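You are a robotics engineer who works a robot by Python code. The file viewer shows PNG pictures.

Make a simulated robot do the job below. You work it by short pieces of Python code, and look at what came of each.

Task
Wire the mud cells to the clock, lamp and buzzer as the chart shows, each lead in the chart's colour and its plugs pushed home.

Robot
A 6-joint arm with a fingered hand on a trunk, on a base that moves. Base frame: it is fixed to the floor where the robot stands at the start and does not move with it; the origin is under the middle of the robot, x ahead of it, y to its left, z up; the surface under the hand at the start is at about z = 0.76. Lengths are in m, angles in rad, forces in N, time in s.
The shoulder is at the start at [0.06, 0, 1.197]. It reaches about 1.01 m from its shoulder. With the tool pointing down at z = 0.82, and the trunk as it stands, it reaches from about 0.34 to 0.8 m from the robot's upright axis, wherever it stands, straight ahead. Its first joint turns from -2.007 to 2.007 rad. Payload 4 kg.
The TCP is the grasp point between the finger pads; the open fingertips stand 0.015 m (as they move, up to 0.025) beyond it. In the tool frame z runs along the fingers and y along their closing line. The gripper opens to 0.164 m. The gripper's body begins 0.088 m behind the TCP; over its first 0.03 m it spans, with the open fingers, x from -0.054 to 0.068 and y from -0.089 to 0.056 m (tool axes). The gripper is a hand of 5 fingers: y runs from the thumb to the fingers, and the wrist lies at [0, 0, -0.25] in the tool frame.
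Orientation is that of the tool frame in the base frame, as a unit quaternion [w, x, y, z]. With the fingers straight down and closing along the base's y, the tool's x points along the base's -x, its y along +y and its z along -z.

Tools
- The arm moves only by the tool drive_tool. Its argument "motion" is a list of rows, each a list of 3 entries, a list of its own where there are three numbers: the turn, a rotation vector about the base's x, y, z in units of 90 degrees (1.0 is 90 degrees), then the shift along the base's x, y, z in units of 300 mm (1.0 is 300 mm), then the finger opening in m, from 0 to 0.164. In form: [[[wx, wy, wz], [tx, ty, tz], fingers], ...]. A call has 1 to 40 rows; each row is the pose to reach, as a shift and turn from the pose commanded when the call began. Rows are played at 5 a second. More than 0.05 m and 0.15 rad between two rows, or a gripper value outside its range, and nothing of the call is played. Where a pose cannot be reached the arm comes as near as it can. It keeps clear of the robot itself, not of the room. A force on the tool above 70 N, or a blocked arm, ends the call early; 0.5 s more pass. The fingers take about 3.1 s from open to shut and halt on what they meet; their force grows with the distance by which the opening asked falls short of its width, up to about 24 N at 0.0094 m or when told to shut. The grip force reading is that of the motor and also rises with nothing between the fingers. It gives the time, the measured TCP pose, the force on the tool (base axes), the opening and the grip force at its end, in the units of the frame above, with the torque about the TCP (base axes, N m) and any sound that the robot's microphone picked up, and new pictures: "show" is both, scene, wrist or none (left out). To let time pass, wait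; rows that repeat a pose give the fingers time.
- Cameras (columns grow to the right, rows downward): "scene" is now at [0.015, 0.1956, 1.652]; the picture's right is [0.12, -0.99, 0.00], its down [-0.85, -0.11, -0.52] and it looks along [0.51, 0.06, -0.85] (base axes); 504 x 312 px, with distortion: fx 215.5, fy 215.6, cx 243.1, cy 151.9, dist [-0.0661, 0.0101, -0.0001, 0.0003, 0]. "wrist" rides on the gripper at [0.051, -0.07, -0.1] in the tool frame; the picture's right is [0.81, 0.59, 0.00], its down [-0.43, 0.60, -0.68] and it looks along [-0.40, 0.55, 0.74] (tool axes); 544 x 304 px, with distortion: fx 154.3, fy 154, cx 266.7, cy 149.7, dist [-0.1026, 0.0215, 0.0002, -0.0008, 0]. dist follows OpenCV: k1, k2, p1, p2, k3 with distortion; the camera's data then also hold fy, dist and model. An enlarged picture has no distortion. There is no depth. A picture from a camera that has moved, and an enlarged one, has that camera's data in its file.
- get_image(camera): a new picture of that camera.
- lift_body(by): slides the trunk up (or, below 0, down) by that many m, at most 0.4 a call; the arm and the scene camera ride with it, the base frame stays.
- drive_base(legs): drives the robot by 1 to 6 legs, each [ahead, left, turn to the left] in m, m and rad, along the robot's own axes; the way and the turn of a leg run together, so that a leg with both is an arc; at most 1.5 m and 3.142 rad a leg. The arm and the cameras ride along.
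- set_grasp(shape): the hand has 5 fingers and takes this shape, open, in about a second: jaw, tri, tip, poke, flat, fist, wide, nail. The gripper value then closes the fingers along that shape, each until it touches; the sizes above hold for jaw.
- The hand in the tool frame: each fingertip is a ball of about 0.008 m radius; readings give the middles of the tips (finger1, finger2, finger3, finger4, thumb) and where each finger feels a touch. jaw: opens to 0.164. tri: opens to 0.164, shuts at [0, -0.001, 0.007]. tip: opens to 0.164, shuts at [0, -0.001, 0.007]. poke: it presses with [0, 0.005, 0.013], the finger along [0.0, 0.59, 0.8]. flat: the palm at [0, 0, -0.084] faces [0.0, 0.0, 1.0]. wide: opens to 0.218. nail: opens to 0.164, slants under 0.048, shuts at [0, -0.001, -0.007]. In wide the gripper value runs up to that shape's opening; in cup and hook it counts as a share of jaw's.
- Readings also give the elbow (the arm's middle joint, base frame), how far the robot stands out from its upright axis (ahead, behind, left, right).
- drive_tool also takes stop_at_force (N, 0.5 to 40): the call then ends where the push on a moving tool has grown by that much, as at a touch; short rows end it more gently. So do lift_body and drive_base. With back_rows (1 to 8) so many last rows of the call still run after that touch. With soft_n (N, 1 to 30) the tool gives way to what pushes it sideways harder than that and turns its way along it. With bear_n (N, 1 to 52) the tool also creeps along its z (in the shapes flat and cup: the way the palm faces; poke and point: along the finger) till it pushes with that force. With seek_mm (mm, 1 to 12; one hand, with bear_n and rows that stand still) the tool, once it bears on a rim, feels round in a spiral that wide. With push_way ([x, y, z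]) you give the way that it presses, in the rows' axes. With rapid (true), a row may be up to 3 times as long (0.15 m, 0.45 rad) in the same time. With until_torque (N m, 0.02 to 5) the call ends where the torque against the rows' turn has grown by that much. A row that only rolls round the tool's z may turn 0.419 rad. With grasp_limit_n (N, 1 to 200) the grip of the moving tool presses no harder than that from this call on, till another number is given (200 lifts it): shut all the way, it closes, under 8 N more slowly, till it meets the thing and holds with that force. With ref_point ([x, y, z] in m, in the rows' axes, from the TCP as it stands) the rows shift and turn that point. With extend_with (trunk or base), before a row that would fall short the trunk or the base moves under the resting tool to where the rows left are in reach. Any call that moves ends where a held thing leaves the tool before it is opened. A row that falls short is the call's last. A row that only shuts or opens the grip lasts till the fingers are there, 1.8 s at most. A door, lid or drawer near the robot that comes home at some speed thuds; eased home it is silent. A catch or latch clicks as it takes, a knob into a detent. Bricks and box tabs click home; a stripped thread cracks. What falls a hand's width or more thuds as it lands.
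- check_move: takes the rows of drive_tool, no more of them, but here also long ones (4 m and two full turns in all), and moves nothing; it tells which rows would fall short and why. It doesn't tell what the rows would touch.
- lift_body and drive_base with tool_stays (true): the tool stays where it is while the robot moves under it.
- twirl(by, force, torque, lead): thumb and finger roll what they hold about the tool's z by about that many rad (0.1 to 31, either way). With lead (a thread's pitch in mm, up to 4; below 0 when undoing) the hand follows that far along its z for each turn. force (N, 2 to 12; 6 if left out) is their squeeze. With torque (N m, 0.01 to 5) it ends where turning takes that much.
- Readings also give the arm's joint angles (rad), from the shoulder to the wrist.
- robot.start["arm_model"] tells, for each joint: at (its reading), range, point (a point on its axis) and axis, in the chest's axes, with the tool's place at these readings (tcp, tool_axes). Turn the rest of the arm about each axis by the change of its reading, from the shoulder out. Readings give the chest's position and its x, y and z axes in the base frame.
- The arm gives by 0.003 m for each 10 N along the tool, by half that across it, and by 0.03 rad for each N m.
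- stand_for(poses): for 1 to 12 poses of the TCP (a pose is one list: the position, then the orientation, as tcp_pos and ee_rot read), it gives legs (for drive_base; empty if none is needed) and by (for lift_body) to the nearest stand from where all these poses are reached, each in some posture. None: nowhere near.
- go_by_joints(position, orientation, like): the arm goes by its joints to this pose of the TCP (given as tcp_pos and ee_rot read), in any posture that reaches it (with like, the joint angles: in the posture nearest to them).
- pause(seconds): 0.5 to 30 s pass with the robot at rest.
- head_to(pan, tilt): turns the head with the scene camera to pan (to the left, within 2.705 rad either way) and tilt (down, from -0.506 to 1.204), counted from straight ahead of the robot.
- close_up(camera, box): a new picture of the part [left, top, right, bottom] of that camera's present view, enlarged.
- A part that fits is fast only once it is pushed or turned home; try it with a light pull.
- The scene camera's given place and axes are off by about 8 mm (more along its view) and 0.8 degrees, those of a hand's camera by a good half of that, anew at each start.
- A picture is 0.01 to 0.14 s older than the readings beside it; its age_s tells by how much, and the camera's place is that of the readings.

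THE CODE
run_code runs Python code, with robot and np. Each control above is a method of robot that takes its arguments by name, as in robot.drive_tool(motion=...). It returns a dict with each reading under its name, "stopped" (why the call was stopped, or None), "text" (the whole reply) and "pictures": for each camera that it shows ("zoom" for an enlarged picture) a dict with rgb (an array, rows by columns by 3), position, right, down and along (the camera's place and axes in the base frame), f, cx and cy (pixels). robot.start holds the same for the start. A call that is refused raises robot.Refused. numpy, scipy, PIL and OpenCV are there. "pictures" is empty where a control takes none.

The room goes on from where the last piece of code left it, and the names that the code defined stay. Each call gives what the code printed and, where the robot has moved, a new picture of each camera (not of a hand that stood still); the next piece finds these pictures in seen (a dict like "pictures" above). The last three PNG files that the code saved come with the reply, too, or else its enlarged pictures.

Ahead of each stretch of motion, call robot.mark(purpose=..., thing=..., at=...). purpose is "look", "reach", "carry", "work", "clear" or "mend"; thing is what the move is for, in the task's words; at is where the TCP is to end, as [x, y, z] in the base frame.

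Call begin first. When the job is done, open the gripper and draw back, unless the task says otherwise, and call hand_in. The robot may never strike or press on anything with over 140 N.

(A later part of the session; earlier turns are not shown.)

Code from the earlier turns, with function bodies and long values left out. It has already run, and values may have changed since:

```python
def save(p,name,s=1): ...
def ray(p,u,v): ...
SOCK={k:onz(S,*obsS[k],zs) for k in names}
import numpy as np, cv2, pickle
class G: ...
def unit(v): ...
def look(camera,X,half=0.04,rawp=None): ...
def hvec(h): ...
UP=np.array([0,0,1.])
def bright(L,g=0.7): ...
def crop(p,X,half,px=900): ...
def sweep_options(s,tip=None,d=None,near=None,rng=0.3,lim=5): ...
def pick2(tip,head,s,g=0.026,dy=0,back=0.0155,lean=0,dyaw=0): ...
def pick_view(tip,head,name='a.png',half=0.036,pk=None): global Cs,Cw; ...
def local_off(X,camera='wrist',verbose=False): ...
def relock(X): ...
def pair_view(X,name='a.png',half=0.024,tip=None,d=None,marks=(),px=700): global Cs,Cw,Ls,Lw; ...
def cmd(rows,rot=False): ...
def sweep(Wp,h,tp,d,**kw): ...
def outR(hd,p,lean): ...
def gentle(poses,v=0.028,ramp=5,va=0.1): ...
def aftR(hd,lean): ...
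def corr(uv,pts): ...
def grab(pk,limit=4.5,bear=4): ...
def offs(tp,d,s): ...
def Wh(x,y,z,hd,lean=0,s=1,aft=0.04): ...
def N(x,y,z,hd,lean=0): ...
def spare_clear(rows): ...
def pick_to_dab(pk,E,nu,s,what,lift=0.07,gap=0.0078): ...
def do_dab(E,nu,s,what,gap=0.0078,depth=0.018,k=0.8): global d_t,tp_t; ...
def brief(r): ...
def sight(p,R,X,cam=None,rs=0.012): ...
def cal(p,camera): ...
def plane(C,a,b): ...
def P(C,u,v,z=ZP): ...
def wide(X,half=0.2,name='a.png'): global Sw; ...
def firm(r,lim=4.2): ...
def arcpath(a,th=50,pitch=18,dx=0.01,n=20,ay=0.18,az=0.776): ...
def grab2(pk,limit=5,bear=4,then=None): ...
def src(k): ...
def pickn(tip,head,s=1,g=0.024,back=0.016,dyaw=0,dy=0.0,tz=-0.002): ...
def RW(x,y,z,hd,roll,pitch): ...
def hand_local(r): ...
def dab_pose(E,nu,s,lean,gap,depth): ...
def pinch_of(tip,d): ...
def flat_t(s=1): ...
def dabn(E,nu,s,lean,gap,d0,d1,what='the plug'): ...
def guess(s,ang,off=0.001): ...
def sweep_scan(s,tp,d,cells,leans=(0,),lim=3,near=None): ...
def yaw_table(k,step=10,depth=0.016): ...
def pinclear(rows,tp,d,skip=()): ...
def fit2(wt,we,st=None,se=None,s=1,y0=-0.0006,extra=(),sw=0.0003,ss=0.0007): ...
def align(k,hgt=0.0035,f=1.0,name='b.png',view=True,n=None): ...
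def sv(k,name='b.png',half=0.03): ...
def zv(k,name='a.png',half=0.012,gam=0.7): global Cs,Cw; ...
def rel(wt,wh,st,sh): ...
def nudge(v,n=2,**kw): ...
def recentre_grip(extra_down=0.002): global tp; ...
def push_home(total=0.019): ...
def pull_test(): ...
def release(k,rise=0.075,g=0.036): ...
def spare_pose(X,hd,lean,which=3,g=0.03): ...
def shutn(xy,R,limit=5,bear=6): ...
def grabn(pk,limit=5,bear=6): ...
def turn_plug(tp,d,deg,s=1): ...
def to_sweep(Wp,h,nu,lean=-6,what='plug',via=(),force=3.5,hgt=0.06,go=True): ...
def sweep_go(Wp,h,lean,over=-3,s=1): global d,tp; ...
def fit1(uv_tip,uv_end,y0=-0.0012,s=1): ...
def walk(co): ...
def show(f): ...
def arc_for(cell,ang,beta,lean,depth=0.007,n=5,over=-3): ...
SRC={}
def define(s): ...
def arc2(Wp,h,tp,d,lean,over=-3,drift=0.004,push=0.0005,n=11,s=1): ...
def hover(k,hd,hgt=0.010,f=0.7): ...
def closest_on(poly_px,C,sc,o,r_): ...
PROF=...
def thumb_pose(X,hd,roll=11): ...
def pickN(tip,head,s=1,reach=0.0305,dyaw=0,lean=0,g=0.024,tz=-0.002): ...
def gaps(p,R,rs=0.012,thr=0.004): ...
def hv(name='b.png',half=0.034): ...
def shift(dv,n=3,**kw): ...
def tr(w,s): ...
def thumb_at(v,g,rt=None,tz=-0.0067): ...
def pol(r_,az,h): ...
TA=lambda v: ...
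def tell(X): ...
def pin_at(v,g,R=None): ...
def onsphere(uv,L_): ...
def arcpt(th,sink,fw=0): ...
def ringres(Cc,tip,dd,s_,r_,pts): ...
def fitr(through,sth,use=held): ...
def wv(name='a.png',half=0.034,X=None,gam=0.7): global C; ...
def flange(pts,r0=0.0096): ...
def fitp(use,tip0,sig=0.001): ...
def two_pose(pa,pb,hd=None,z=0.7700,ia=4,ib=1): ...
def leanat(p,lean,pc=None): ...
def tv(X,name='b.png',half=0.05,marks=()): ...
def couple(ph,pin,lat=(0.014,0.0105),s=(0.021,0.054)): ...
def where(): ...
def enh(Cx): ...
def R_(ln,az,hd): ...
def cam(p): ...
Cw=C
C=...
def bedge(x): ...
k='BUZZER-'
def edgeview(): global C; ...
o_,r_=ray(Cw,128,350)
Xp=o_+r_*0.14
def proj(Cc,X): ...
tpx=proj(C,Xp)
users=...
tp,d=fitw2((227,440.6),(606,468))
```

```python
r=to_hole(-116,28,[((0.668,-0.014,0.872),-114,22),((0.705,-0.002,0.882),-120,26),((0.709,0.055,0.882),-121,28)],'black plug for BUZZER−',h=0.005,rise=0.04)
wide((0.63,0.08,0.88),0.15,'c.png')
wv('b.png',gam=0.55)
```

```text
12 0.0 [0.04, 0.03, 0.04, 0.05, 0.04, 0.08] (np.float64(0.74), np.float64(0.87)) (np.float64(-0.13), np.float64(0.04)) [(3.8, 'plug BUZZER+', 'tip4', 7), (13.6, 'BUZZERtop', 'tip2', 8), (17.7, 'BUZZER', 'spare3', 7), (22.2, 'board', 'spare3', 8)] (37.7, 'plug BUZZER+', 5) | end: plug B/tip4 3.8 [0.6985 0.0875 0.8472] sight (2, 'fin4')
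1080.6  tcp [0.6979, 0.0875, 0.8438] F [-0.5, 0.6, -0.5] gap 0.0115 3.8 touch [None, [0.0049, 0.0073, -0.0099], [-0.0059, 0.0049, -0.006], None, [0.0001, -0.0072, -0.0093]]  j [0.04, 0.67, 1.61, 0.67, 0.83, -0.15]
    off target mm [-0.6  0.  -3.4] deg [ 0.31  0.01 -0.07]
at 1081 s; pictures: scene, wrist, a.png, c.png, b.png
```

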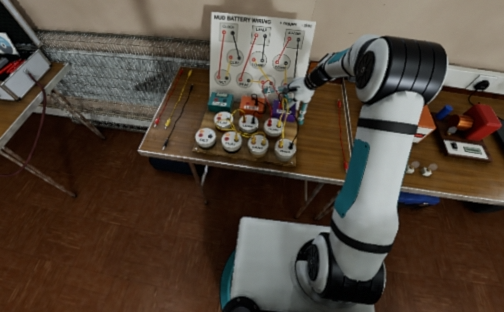

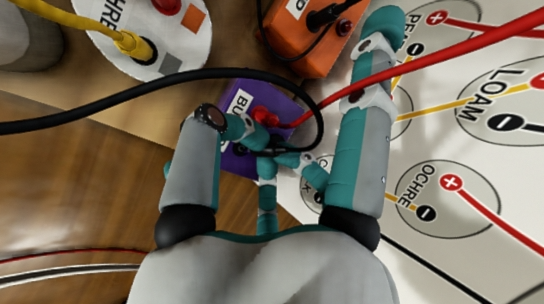

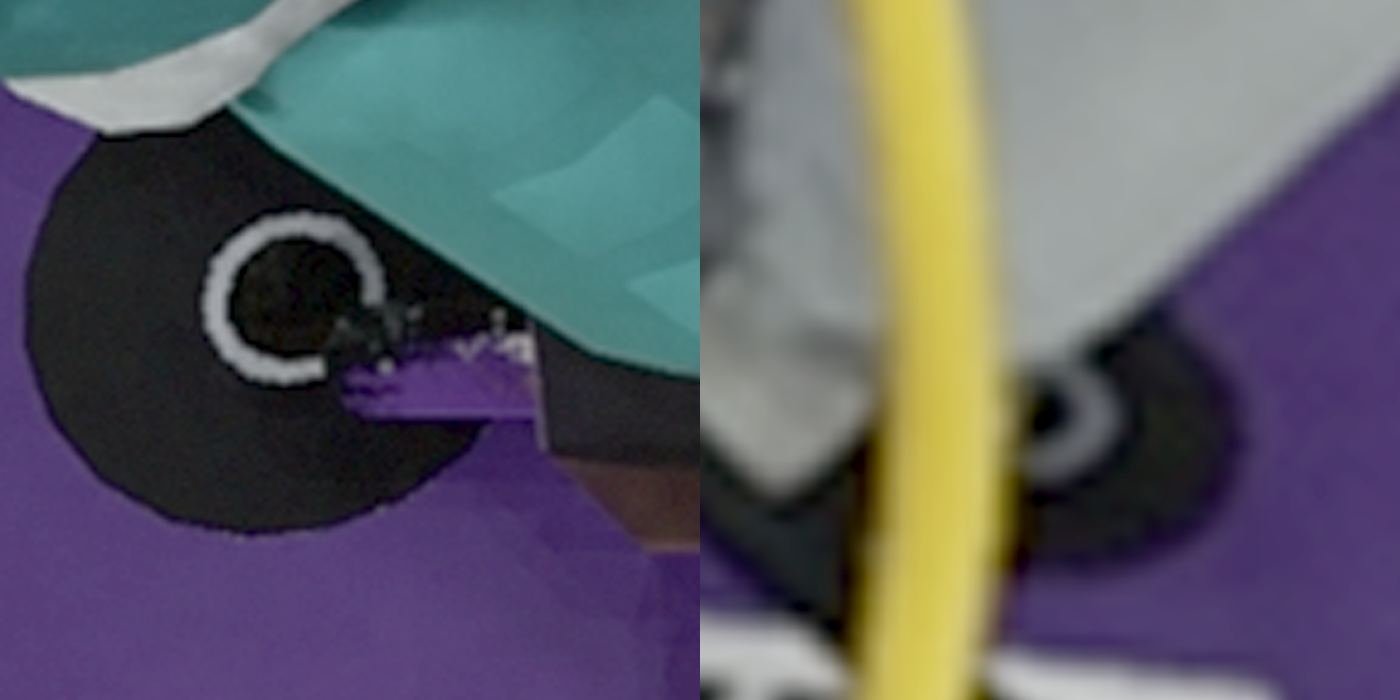

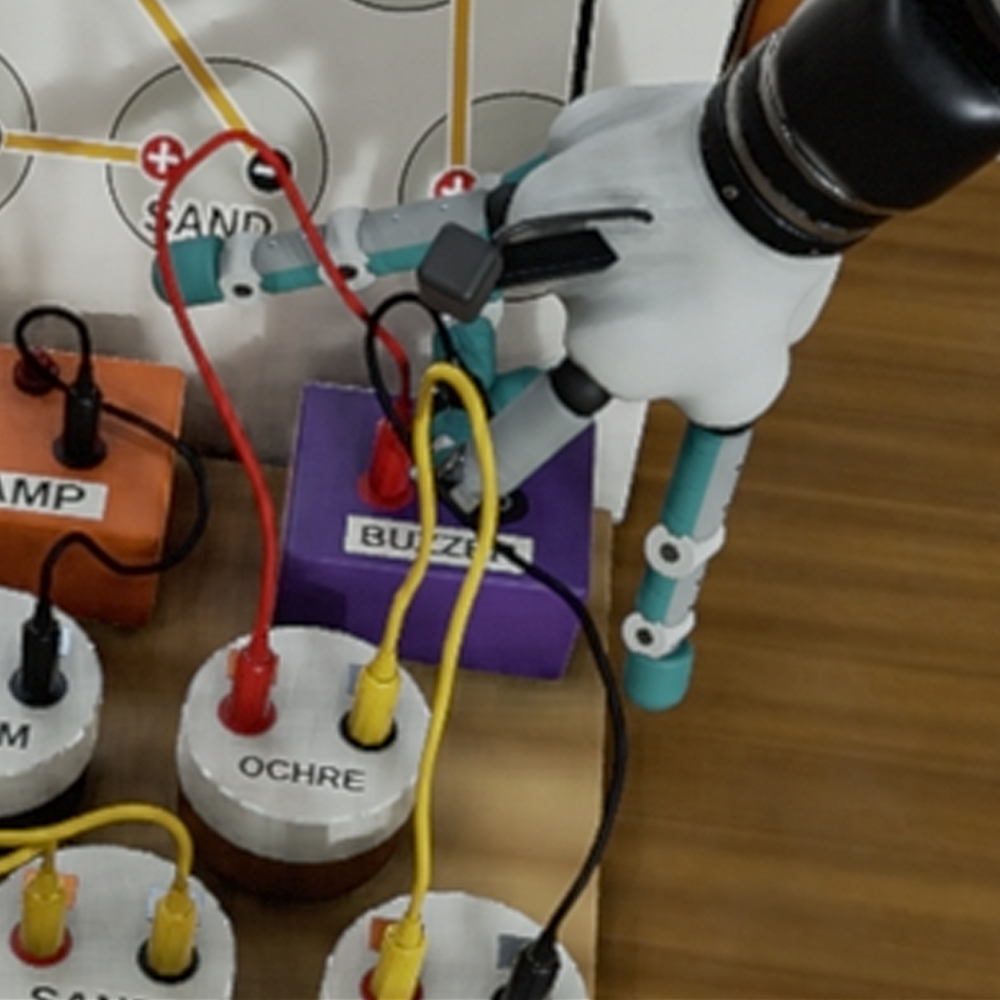

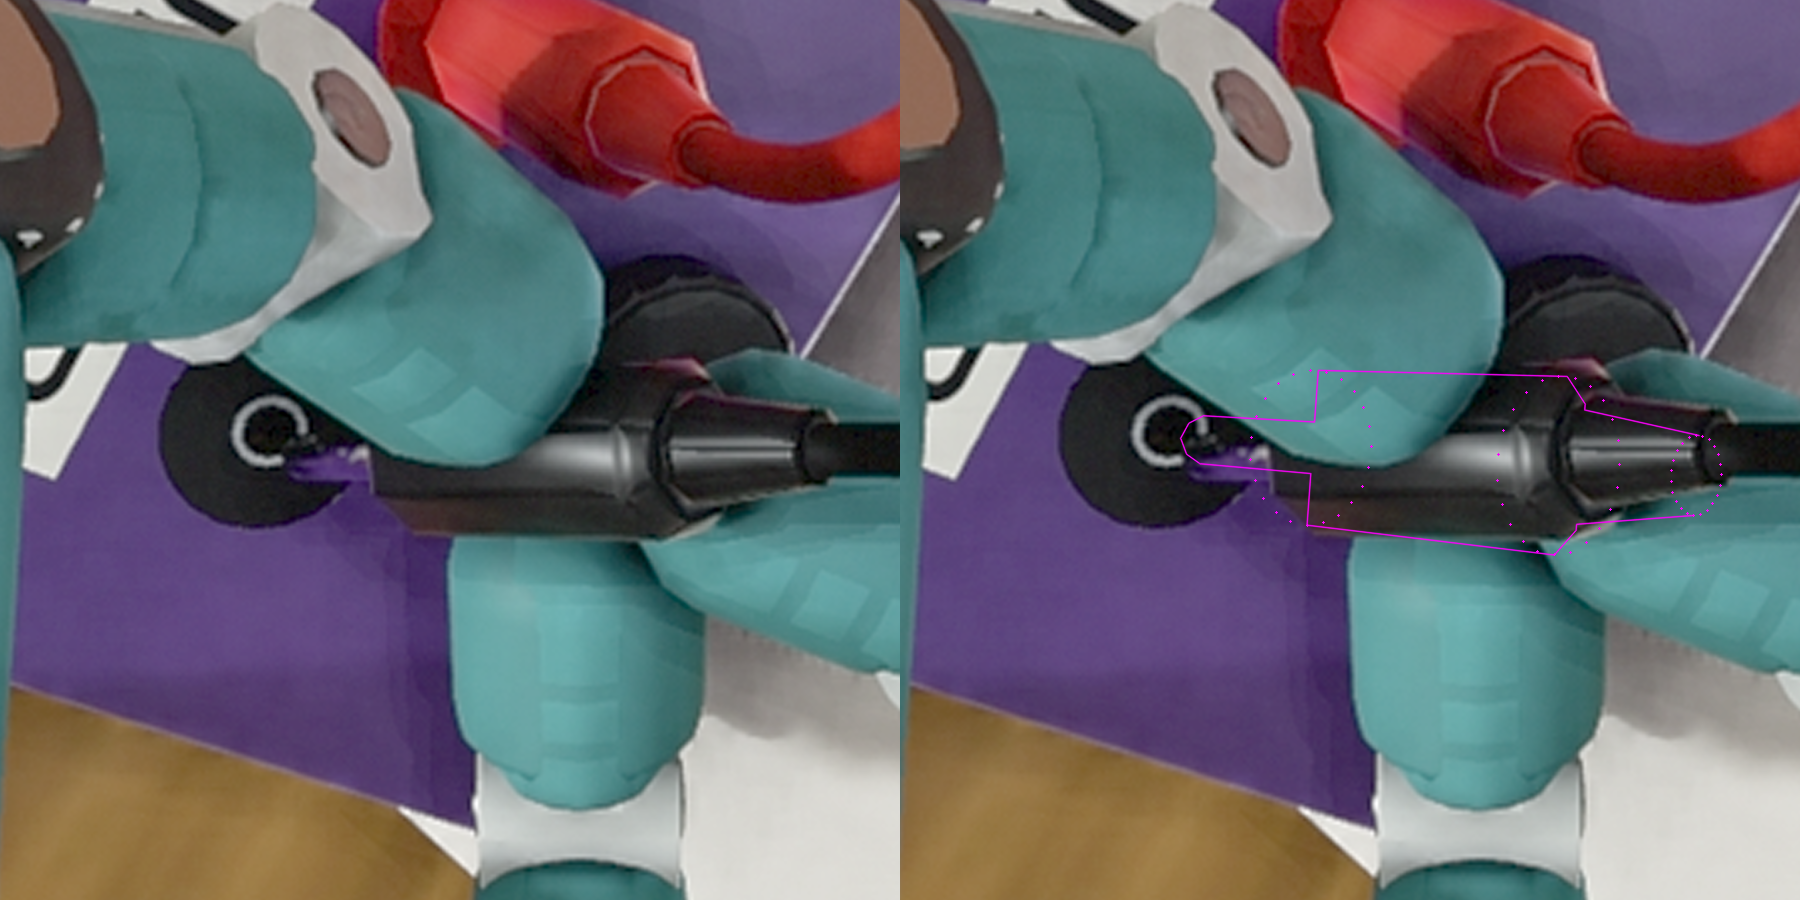

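```python
tp,d=fitw2((283,455),(815,447))
print(tp,d)
e=offset((326,361),(294,297))
print(G.tips[[1,2,4]].round(4))
```

```text
tip [-0.0297 -0.0029  0.0102] len 0.0562 down 30.4 side -2.4 pinch [ 0.0006 -0.0014 -0.0077] to tip 0.0352 offs 1.0
   scaled 0.984 [-0.0284 -0.004   0.0083]
[-0.0284 -0.004   0.0083] [-0.8613 -0.0419  0.5063]
   model on the ray [ 1.3 -1.2  2.1] off the ray 0.2 slant 58.6
   e [ 1.5 -0.5  3.2]
[[ 0.007   0.0111 -0.0075]
 [-0.0081  0.0111 -0.0082]
 [ 0.0003 -0.0116 -0.0091]]
at 1081 s; pictures: b.png
```

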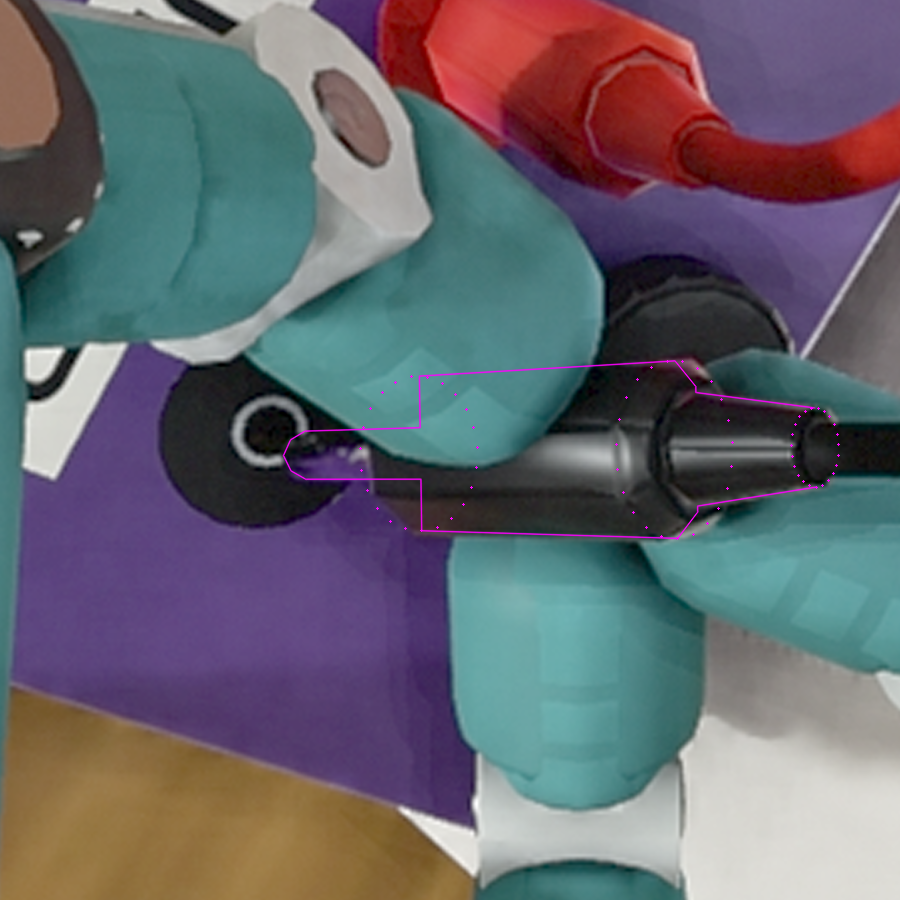

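```python
define('''
def enter3(e,what,more=4.0):
    w=G.R.apply(d);u=unit(w*[1,1,0]);a=cur();pe=tp-d*0.0013
    th0=np.degrees(np.arcsin(-w[2]))+more
    z0=np.interp(th0,[40,50,60,70],[0.0,-0.0006,-0.0015,-0.0022])
    t1=u*0.0008+UP*z0;m=-u*0.0002+UP*0.0014
    T=a[0]+a[1].apply(pe)
    Rm=lambda f: Rot.from_rotvec(np.cross(UP,u)*np.radians(more*f))*a[1]
    xs=[((e+m)/2,0.5),(m,1),(m,1),((m+t1)/2,1),(t1,1),(t1,1),(t1,1)]
    ent=[(T+x-e-Rm(f).apply(pe),Rm(f),0.0) for x,f in xs]
    G.spare='now';print('   ',worst(ent,rs=0.012)[:2])
    robot.mark(purpose='carry',thing=what+' into '+k.replace('-','−'),at=[float(v) for v in ent[-1][0]])
    r=play(ent,stop_at_force=3);print('   ',r.get('mean force'));zv(k,'a.png');return r
''')
r=enter3(e,'black plug',more=4)
```

```text
[(4.5, 'plug BUZZER+', 'tip4', 0), (10.7, 'BUZZERtop', 'tip2', 4)]
1082.2  tcp [0.696, 0.0854, 0.8413] F [1.0, -0.2, 0.0] gap 0.0115 4.1 touch [None, [0.0048, 0.0075, -0.0097], [-0.0069, 0.0047, -0.0069], None, [0.0004, -0.0067, -0.0088]]  j [0.06, 0.67, 1.64, 0.77, 0.82, -0.26]
    off target mm [-0.  -0.6 -2.4] deg [-0.04 -0.1  -0.05]
    [0.19, 0.3, -0.16]
at 1082 s; pictures: scene, wrist, a.png
```

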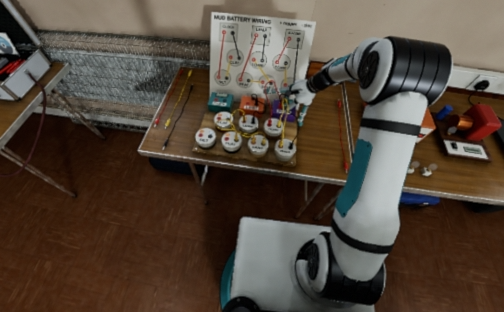

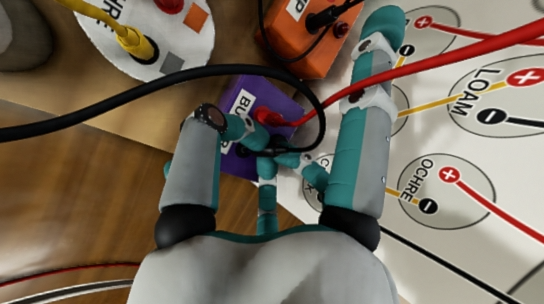

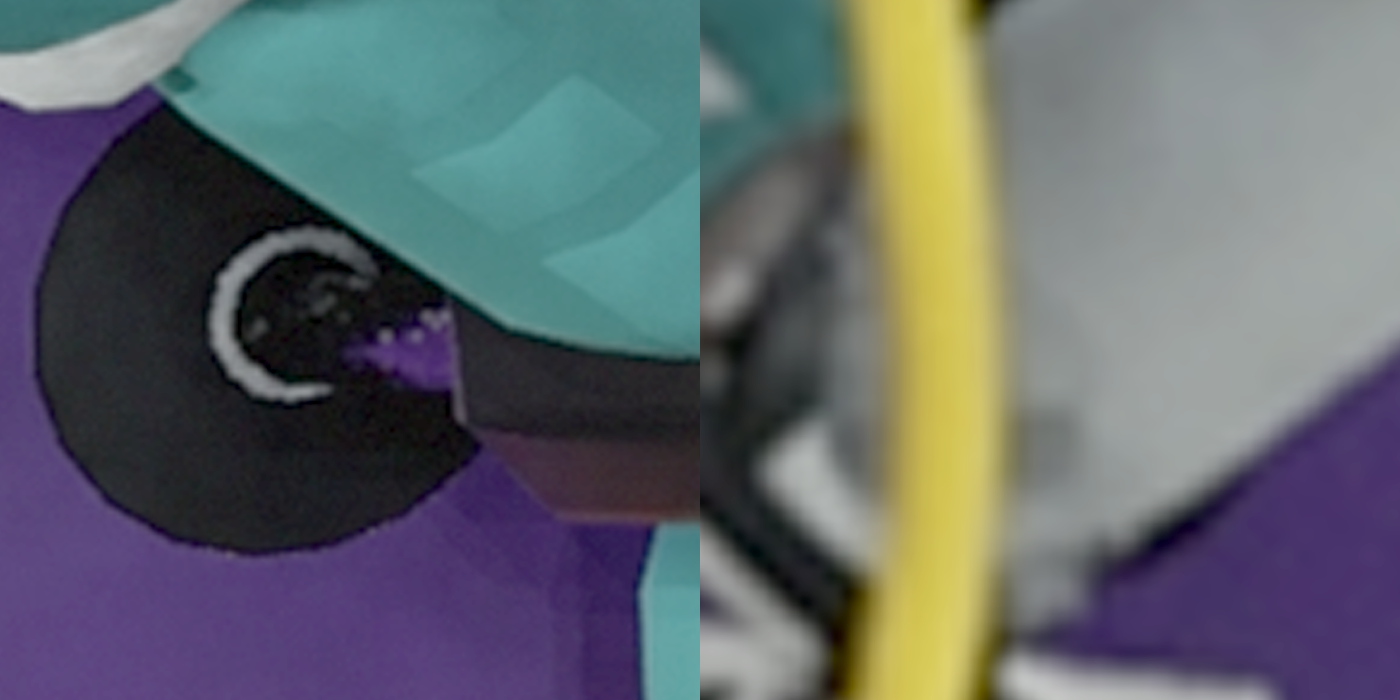

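```python
r=stand(82,z1=-0.0046)
define('''
def pvb(name='a.png',gam=0.45):
    global C
    X=SOCK[k]+G.ow+UP*0.022
    C=crop(bright(look('wrist',X,0.05),gam),X,0.04,900);save(C['rgb'],name)
''')
pvb()
```

```text
0.0107 [(8.3, 'plug BUZZER+', 'tip4', 0), (11.8, 'BUZZERtop', 'tip2', 0), (16.8, 'BUZZER', 'fin2', 0)]
1084.2  tcp [0.6926, 0.0761, 0.842] F [0.1, 0.7, -0.3] gap 0.0098 1.0 touch [None, None, [-0.0059, 0.0046, -0.0027], None, [-0.0025, -0.0073, -0.0077]]  j [0.08, 0.66, 1.66, 0.77, 0.82, -0.28]
    off target mm [ 0.9 -0.  -2.1] deg [-0.04 -0.1  -0.05]
    [0.74, -0.11, 0.31] [[0.0077, 0.0101, -0.0082], [-0.0074, 0.011, -0.0069], [0.0004, -0.0132, -0.0073]]
at 1084 s; pictures: scene, wrist, b.png, a.png
```

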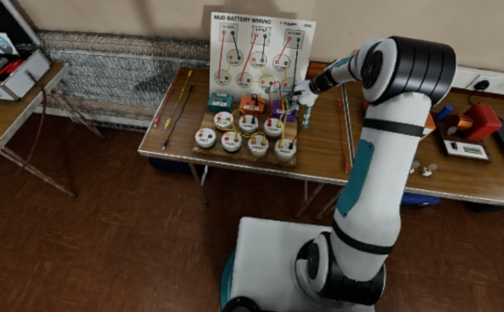

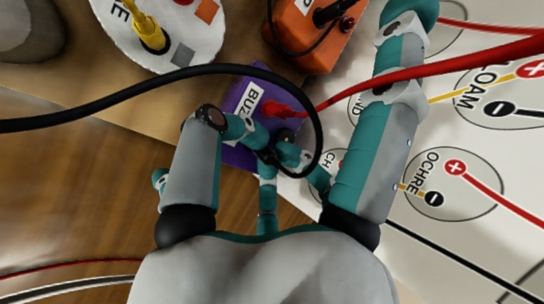

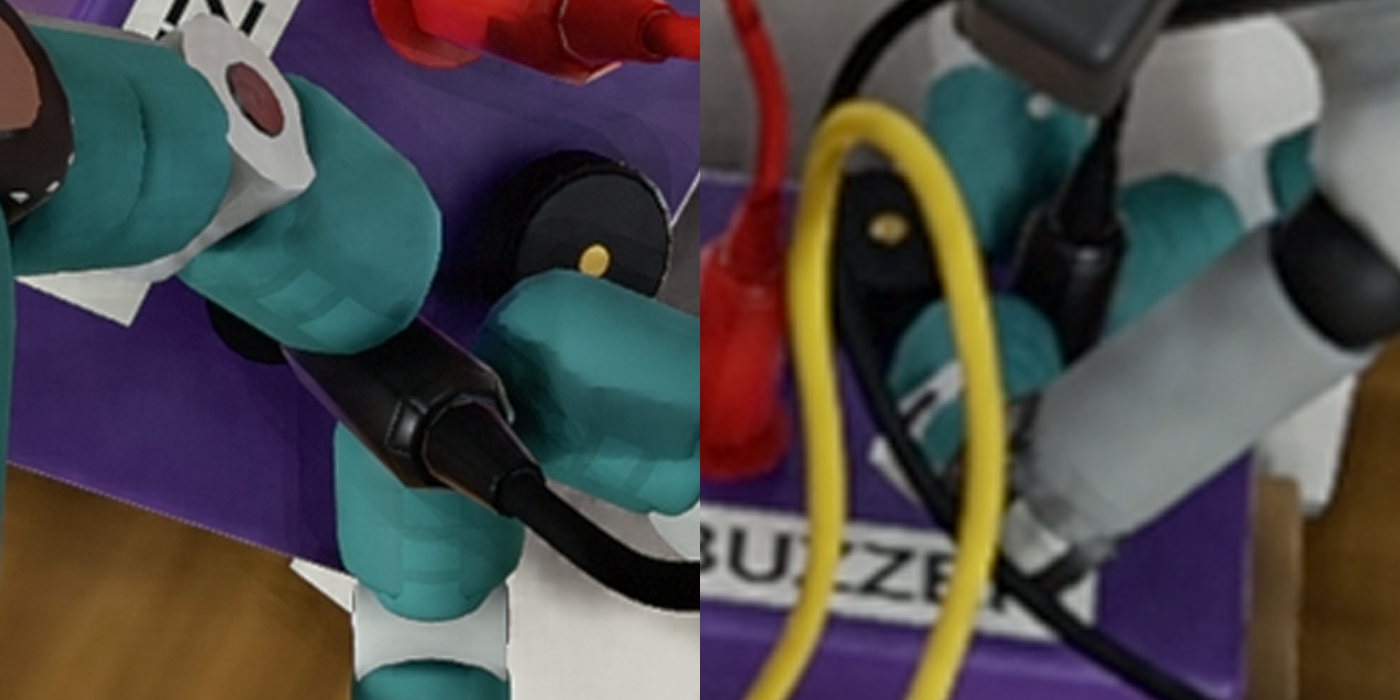

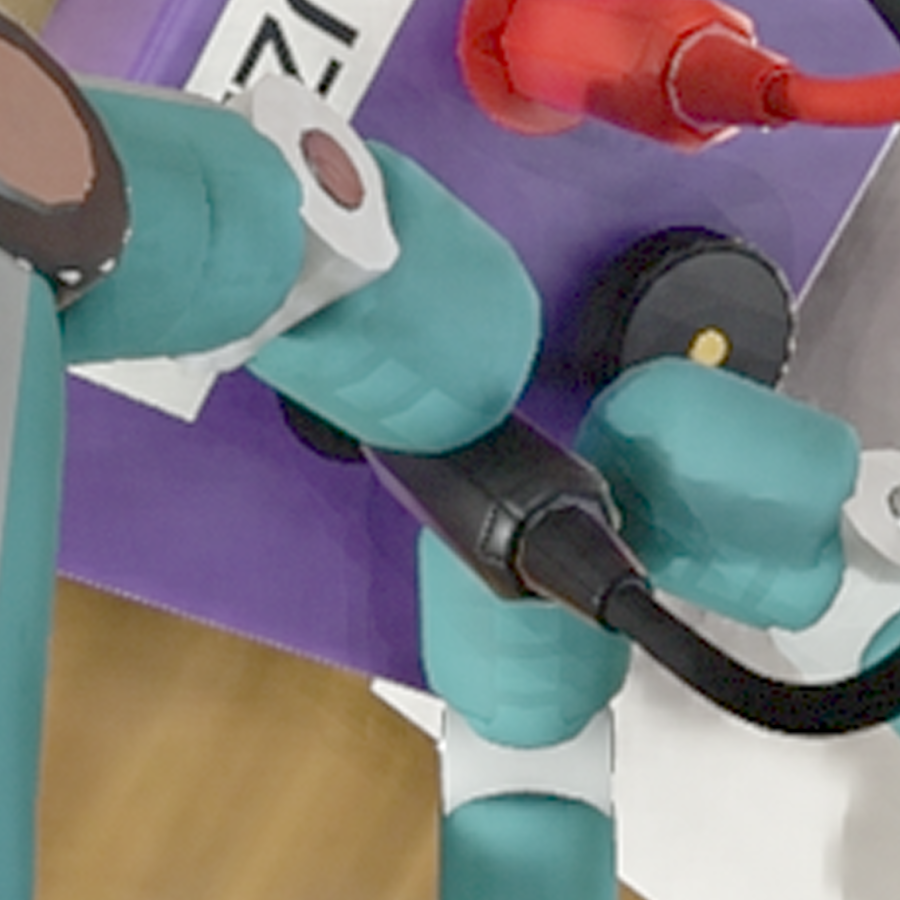

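```python
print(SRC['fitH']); show(ringres); show(where); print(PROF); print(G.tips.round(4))
X=SOCK[k]+G.ow+UP*0.03
C=crop(bright(look('wrist',X,0.04),0.4),X,0.025,1000);save(C['rgb'],'a.png')
```

```text
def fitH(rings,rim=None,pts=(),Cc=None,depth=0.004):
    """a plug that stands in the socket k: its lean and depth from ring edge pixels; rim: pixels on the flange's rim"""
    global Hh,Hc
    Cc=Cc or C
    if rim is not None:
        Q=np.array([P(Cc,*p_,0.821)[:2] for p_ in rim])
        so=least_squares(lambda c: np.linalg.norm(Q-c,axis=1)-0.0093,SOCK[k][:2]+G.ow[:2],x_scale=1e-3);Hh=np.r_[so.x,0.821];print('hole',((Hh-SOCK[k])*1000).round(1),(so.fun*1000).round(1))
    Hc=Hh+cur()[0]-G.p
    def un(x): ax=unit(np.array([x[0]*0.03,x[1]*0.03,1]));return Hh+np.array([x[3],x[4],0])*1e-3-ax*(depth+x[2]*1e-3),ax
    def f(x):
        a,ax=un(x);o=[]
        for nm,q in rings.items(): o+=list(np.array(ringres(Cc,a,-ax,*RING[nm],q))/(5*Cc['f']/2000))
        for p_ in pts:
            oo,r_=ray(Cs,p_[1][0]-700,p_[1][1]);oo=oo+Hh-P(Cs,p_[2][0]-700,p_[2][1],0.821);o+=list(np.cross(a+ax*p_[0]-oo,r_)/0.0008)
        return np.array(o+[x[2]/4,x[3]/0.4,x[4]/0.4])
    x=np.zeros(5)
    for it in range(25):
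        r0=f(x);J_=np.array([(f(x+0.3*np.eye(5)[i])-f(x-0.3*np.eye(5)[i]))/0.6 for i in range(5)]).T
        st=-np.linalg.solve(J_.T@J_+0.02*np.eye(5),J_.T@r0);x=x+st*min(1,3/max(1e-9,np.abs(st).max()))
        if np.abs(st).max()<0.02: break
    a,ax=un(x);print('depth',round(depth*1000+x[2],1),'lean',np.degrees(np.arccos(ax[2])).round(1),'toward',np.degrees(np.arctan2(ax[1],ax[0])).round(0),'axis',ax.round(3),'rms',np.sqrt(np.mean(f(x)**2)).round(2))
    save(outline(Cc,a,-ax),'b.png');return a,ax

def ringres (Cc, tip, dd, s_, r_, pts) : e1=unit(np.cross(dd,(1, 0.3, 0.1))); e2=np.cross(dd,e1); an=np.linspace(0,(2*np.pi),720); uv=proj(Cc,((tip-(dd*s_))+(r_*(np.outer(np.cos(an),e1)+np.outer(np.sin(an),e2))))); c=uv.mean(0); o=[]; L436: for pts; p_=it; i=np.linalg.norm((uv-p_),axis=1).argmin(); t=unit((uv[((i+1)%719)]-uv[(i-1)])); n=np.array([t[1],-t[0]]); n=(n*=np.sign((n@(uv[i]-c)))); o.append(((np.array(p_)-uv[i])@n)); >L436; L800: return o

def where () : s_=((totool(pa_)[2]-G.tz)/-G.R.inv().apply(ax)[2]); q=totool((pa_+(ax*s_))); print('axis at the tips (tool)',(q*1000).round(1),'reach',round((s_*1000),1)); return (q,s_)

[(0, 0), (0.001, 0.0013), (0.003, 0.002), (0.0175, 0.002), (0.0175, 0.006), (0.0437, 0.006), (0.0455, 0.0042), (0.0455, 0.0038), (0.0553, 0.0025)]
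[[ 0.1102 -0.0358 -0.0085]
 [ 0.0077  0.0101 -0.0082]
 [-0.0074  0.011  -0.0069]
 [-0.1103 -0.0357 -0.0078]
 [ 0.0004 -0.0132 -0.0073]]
at 1084 s; pictures: a.png
```

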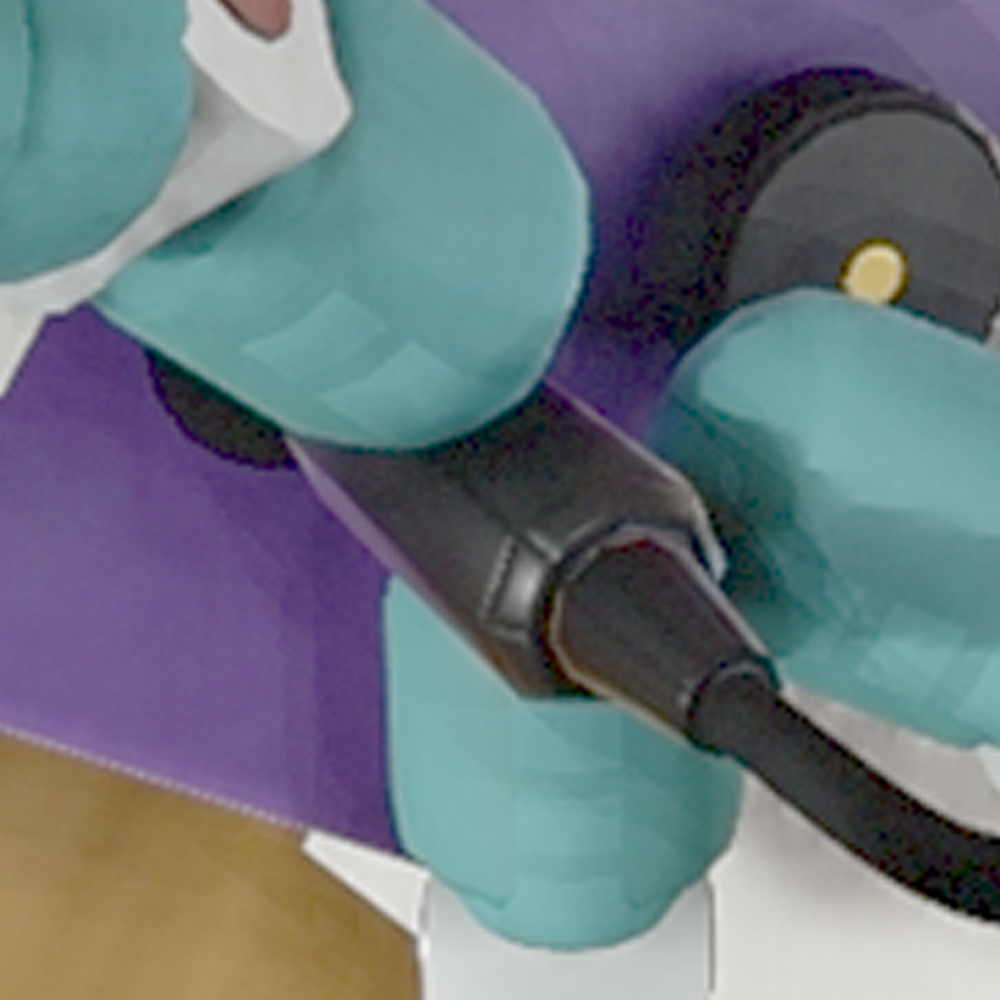

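```python
pa_,ax=fitH({'sh':[(485,620),(510,538),(525,697),(690,485),(723,570)],'bb':[(552,615),(568,575),(610,545),(650,535),(565,660)],'be':[(688,710),(705,675),(740,660),(772,668),(700,745)]},rim=[(150,360),(175,415),(225,455),(280,467)])
q,s_=where()
```

```text
hole [ 0.5  0.6 -0. ] [ 0. -0. -0.  0.]
depth 2.4 lean 0.8 toward -40.0 axis [ 0.01  -0.008  1.   ] rms 0.61
axis at the tips (tool) [-4.  -2.6 -7.8] reach 27.9
at 1084 s; pictures: b.png
```

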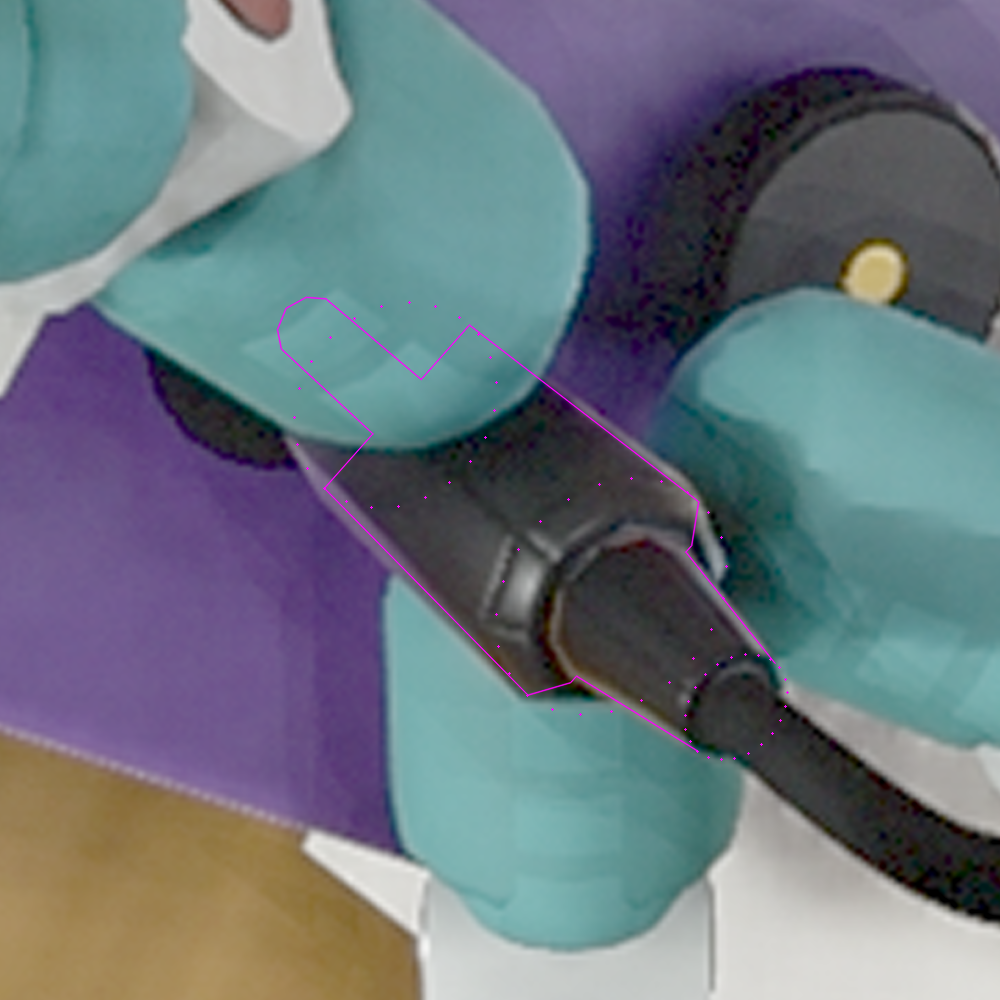

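```python
ax=unit(UP-hvec(-116)*0.03)
r=start_in(1.0)
pvb()
```

```text
[(10.5, 'BUZZER', 'fin2', 5), (12.2, 'BUZZERtop', 'tip1', 5)]
1086.2  tcp [0.6916, 0.0755, 0.8371] F [-1.3, 1.1, 4.4] gap 0.0092 9.2 touch [None, [0.0011, 0.0066, -0.0099], [-0.0041, 0.0058, -0.0049], None, [-0.0043, -0.0063, -0.0043]]  j [0.08, 0.67, 1.66, 0.78, 0.82, -0.29]
    off target mm [ 0.2  0.  -0.5] deg [ 0.11 -0.13 -0.04]
    [-0.48, 1.46, 4.07] [[0.0068, 0.0077, -0.0093], [-0.0062, 0.0119, -0.0079], [0.0001, -0.0122, -0.0079]]
at 1086 s; pictures: scene, wrist, a.png
```

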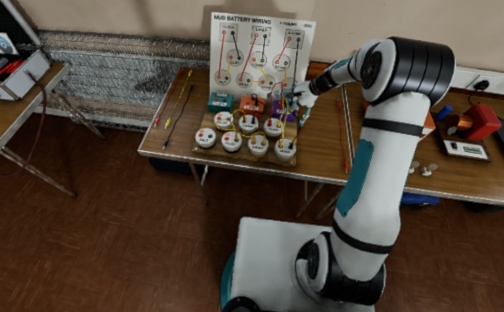

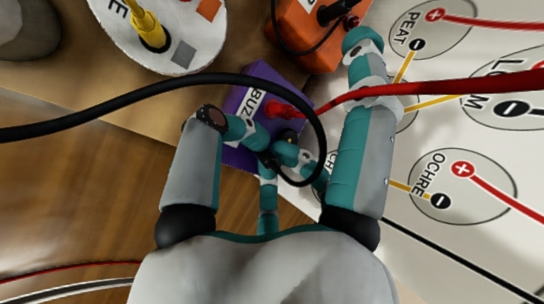

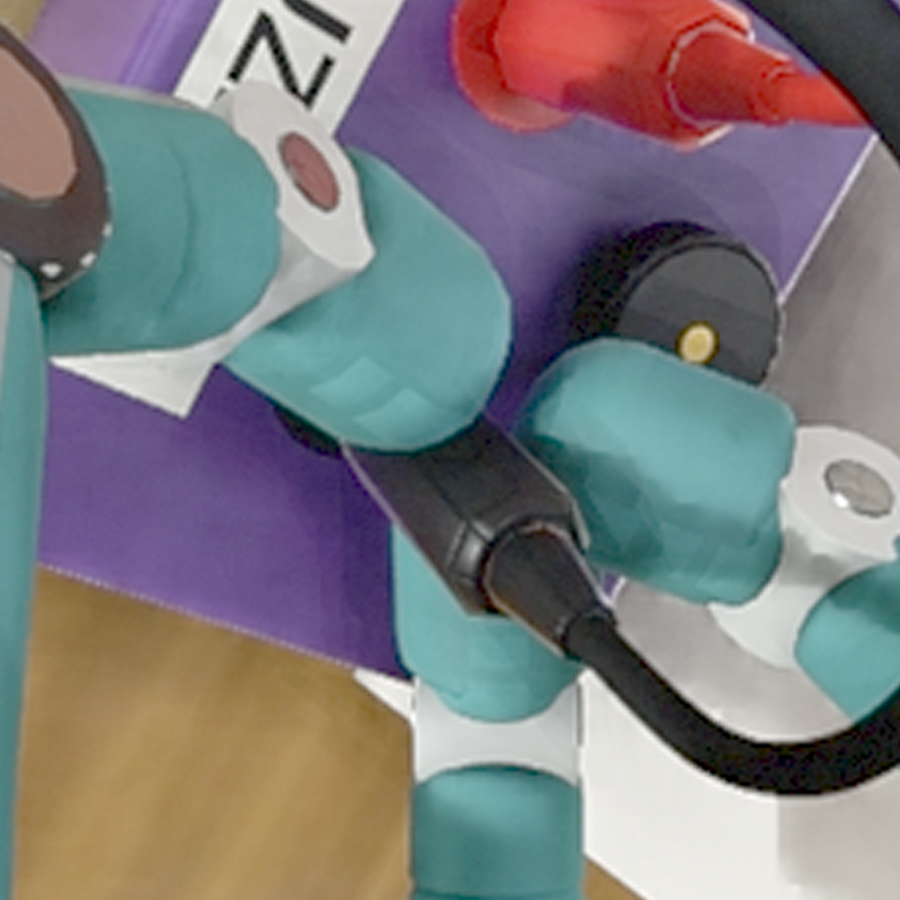

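```python
X=SOCK[k]+G.ow+UP*0.026
C=crop(bright(look('wrist',X,0.04),0.4),X,0.025,1000);save(C['rgb'],'a.png')
```

```text
at 1086 s; pictures: a.png
```

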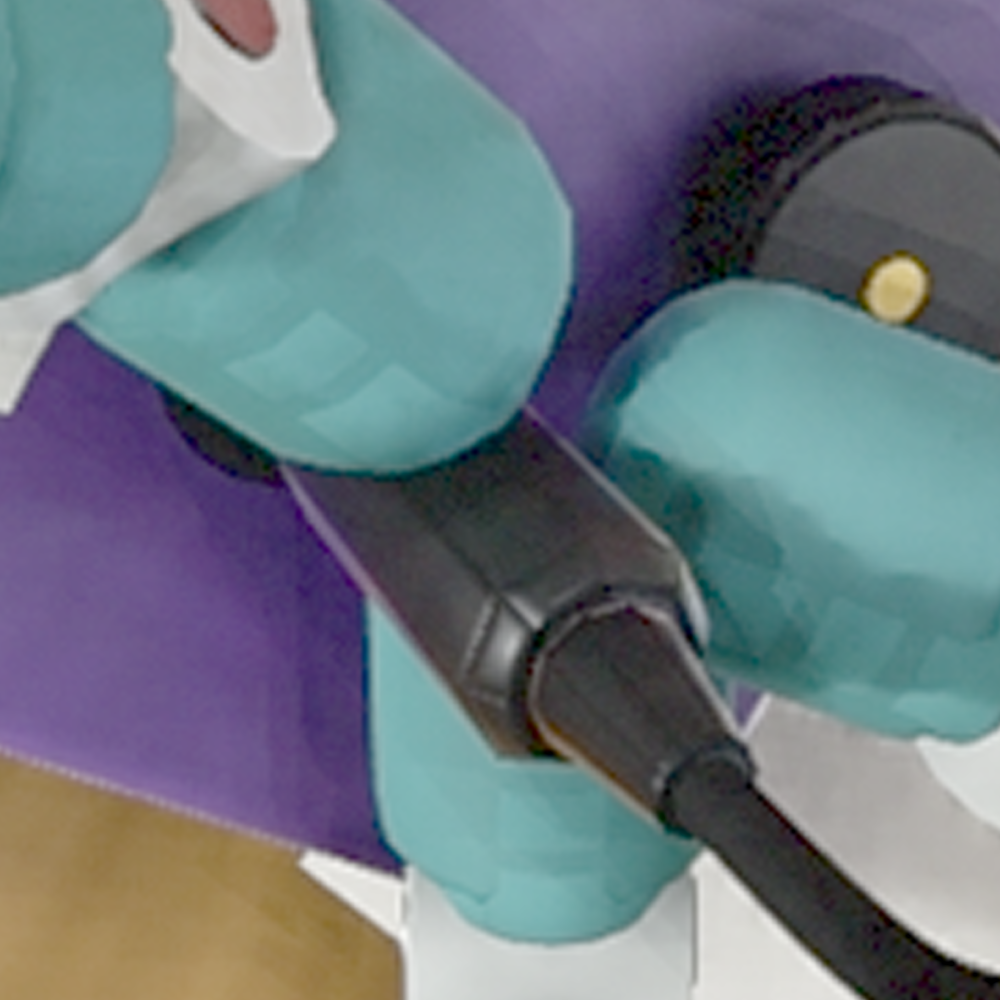

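```python
pa_,ax=fitH({'sh':[(466,682),(497,598),(497,757),(676,548),(708,640)],'bb':[(530,675),(550,640),(595,608),(640,600),(540,720)],'be':[(660,795),(680,760),(718,742),(748,752),(675,828)]},rim=[(165,395),(190,440),(230,472),(275,485)])
q,s_=where()
```

```text
hole [-0.   0.8 -0. ] [ 0. -0.  0.  0.]
depth 3.8 lean 4.2 toward -94.0 axis [-0.006 -0.073  0.997] rms 0.56
axis at the tips (tool) [-4.6 -2.3 -7.8] reach 24.1
at 1086 s; pictures: b.png
```

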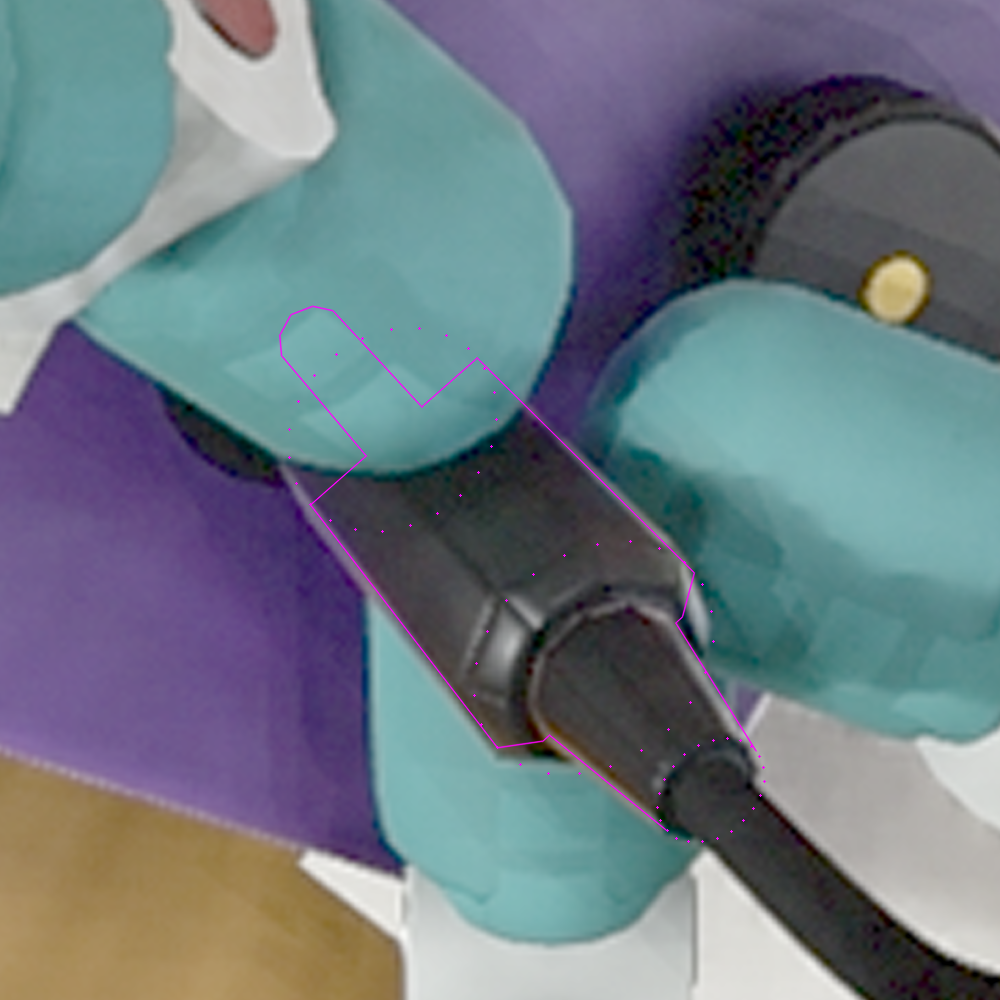

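```python
ax=unit(np.array((0,-0.03,1.0)))
r=upright(66,29.5,g=0.026,n=5)
X=SOCK[k]+G.ow+UP*0.026
C=crop(bright(look('wrist',X,0.04),0.4),X,0.028,1000);save(C['rgb'],'a.png')
```

```text
from [ 2.4  1.8 22.5] [(9.8, 'plug LAMP-', 'spare0', 4), (13.1, 'BUZZER', 'tip2', 0)]
1089.2  tcp [0.6871, 0.0688, 0.8411] F [0.2, 0.1, 0.3] gap 0.0262 0.0 touch None  j [-0.12, 0.7, 1.47, 0.0, 0.96, 0.54]
    off target mm [-0.4 -0.1 -2.2] deg [ 0.09 -0.35  0.08]
at 1089 s; pictures: scene, wrist, a.png
```

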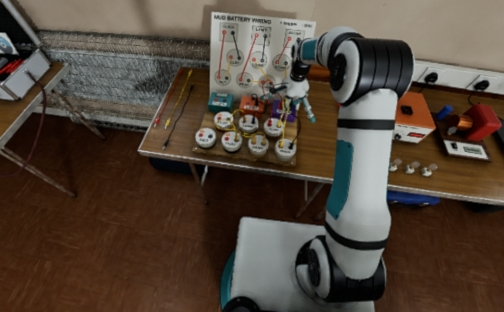

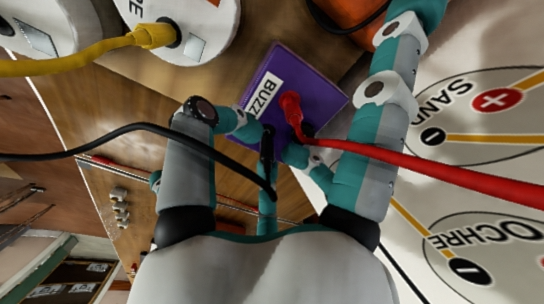

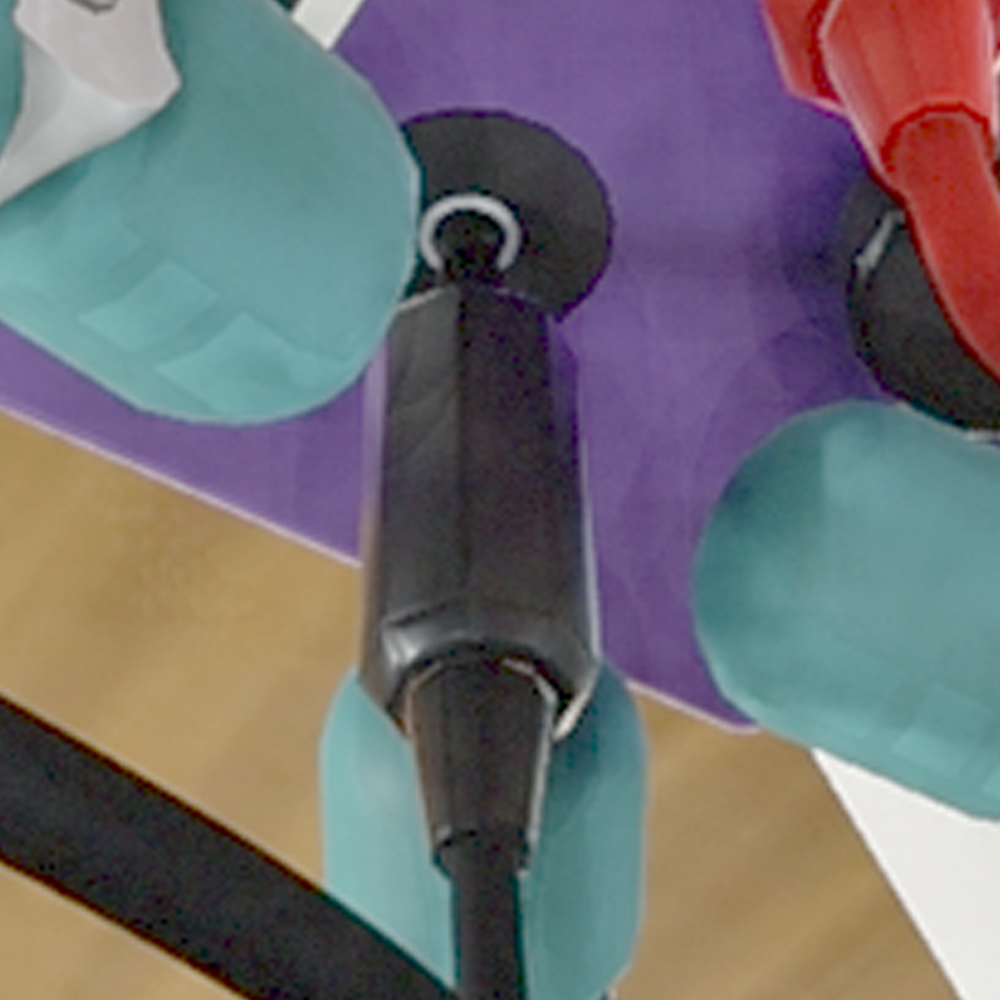

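```python
rings={'bot':[(400,305),(460,284),(520,297),(555,325)],'sh':[(385,622),(462,600),(540,615)],'bb':[(405,700),(425,668),(480,655),(530,672),(555,705)],'be':[(436,850),(455,835),(490,830),(522,843)]}
rim=[(405,125),(470,110),(540,125),(595,175),(612,230),(595,280),(562,318)]
pa_,ax=fitH(rings,rim=rim,depth=0.005); q,s_=where()
end_scan((66,),(0,-4,4))
```

```text
hole [-1.4 -0.7 -0. ] [-0.2  0.   0.1 -0.   0.  -0.2 -0. ]
depth 6.0 lean 3.3 toward -43.0 axis [ 0.042 -0.04   0.998] rms 0.46
axis at the tips (tool) [-1.4  0.1 -7.8] reach 34.0
66/+0: 3(BUZZERtop,tip1) | 66/-4: 3(BUZZERtop,tip1) | 66/+4: 2(BUZZERtop,tip1)
at 1089 s; pictures: b.png
```

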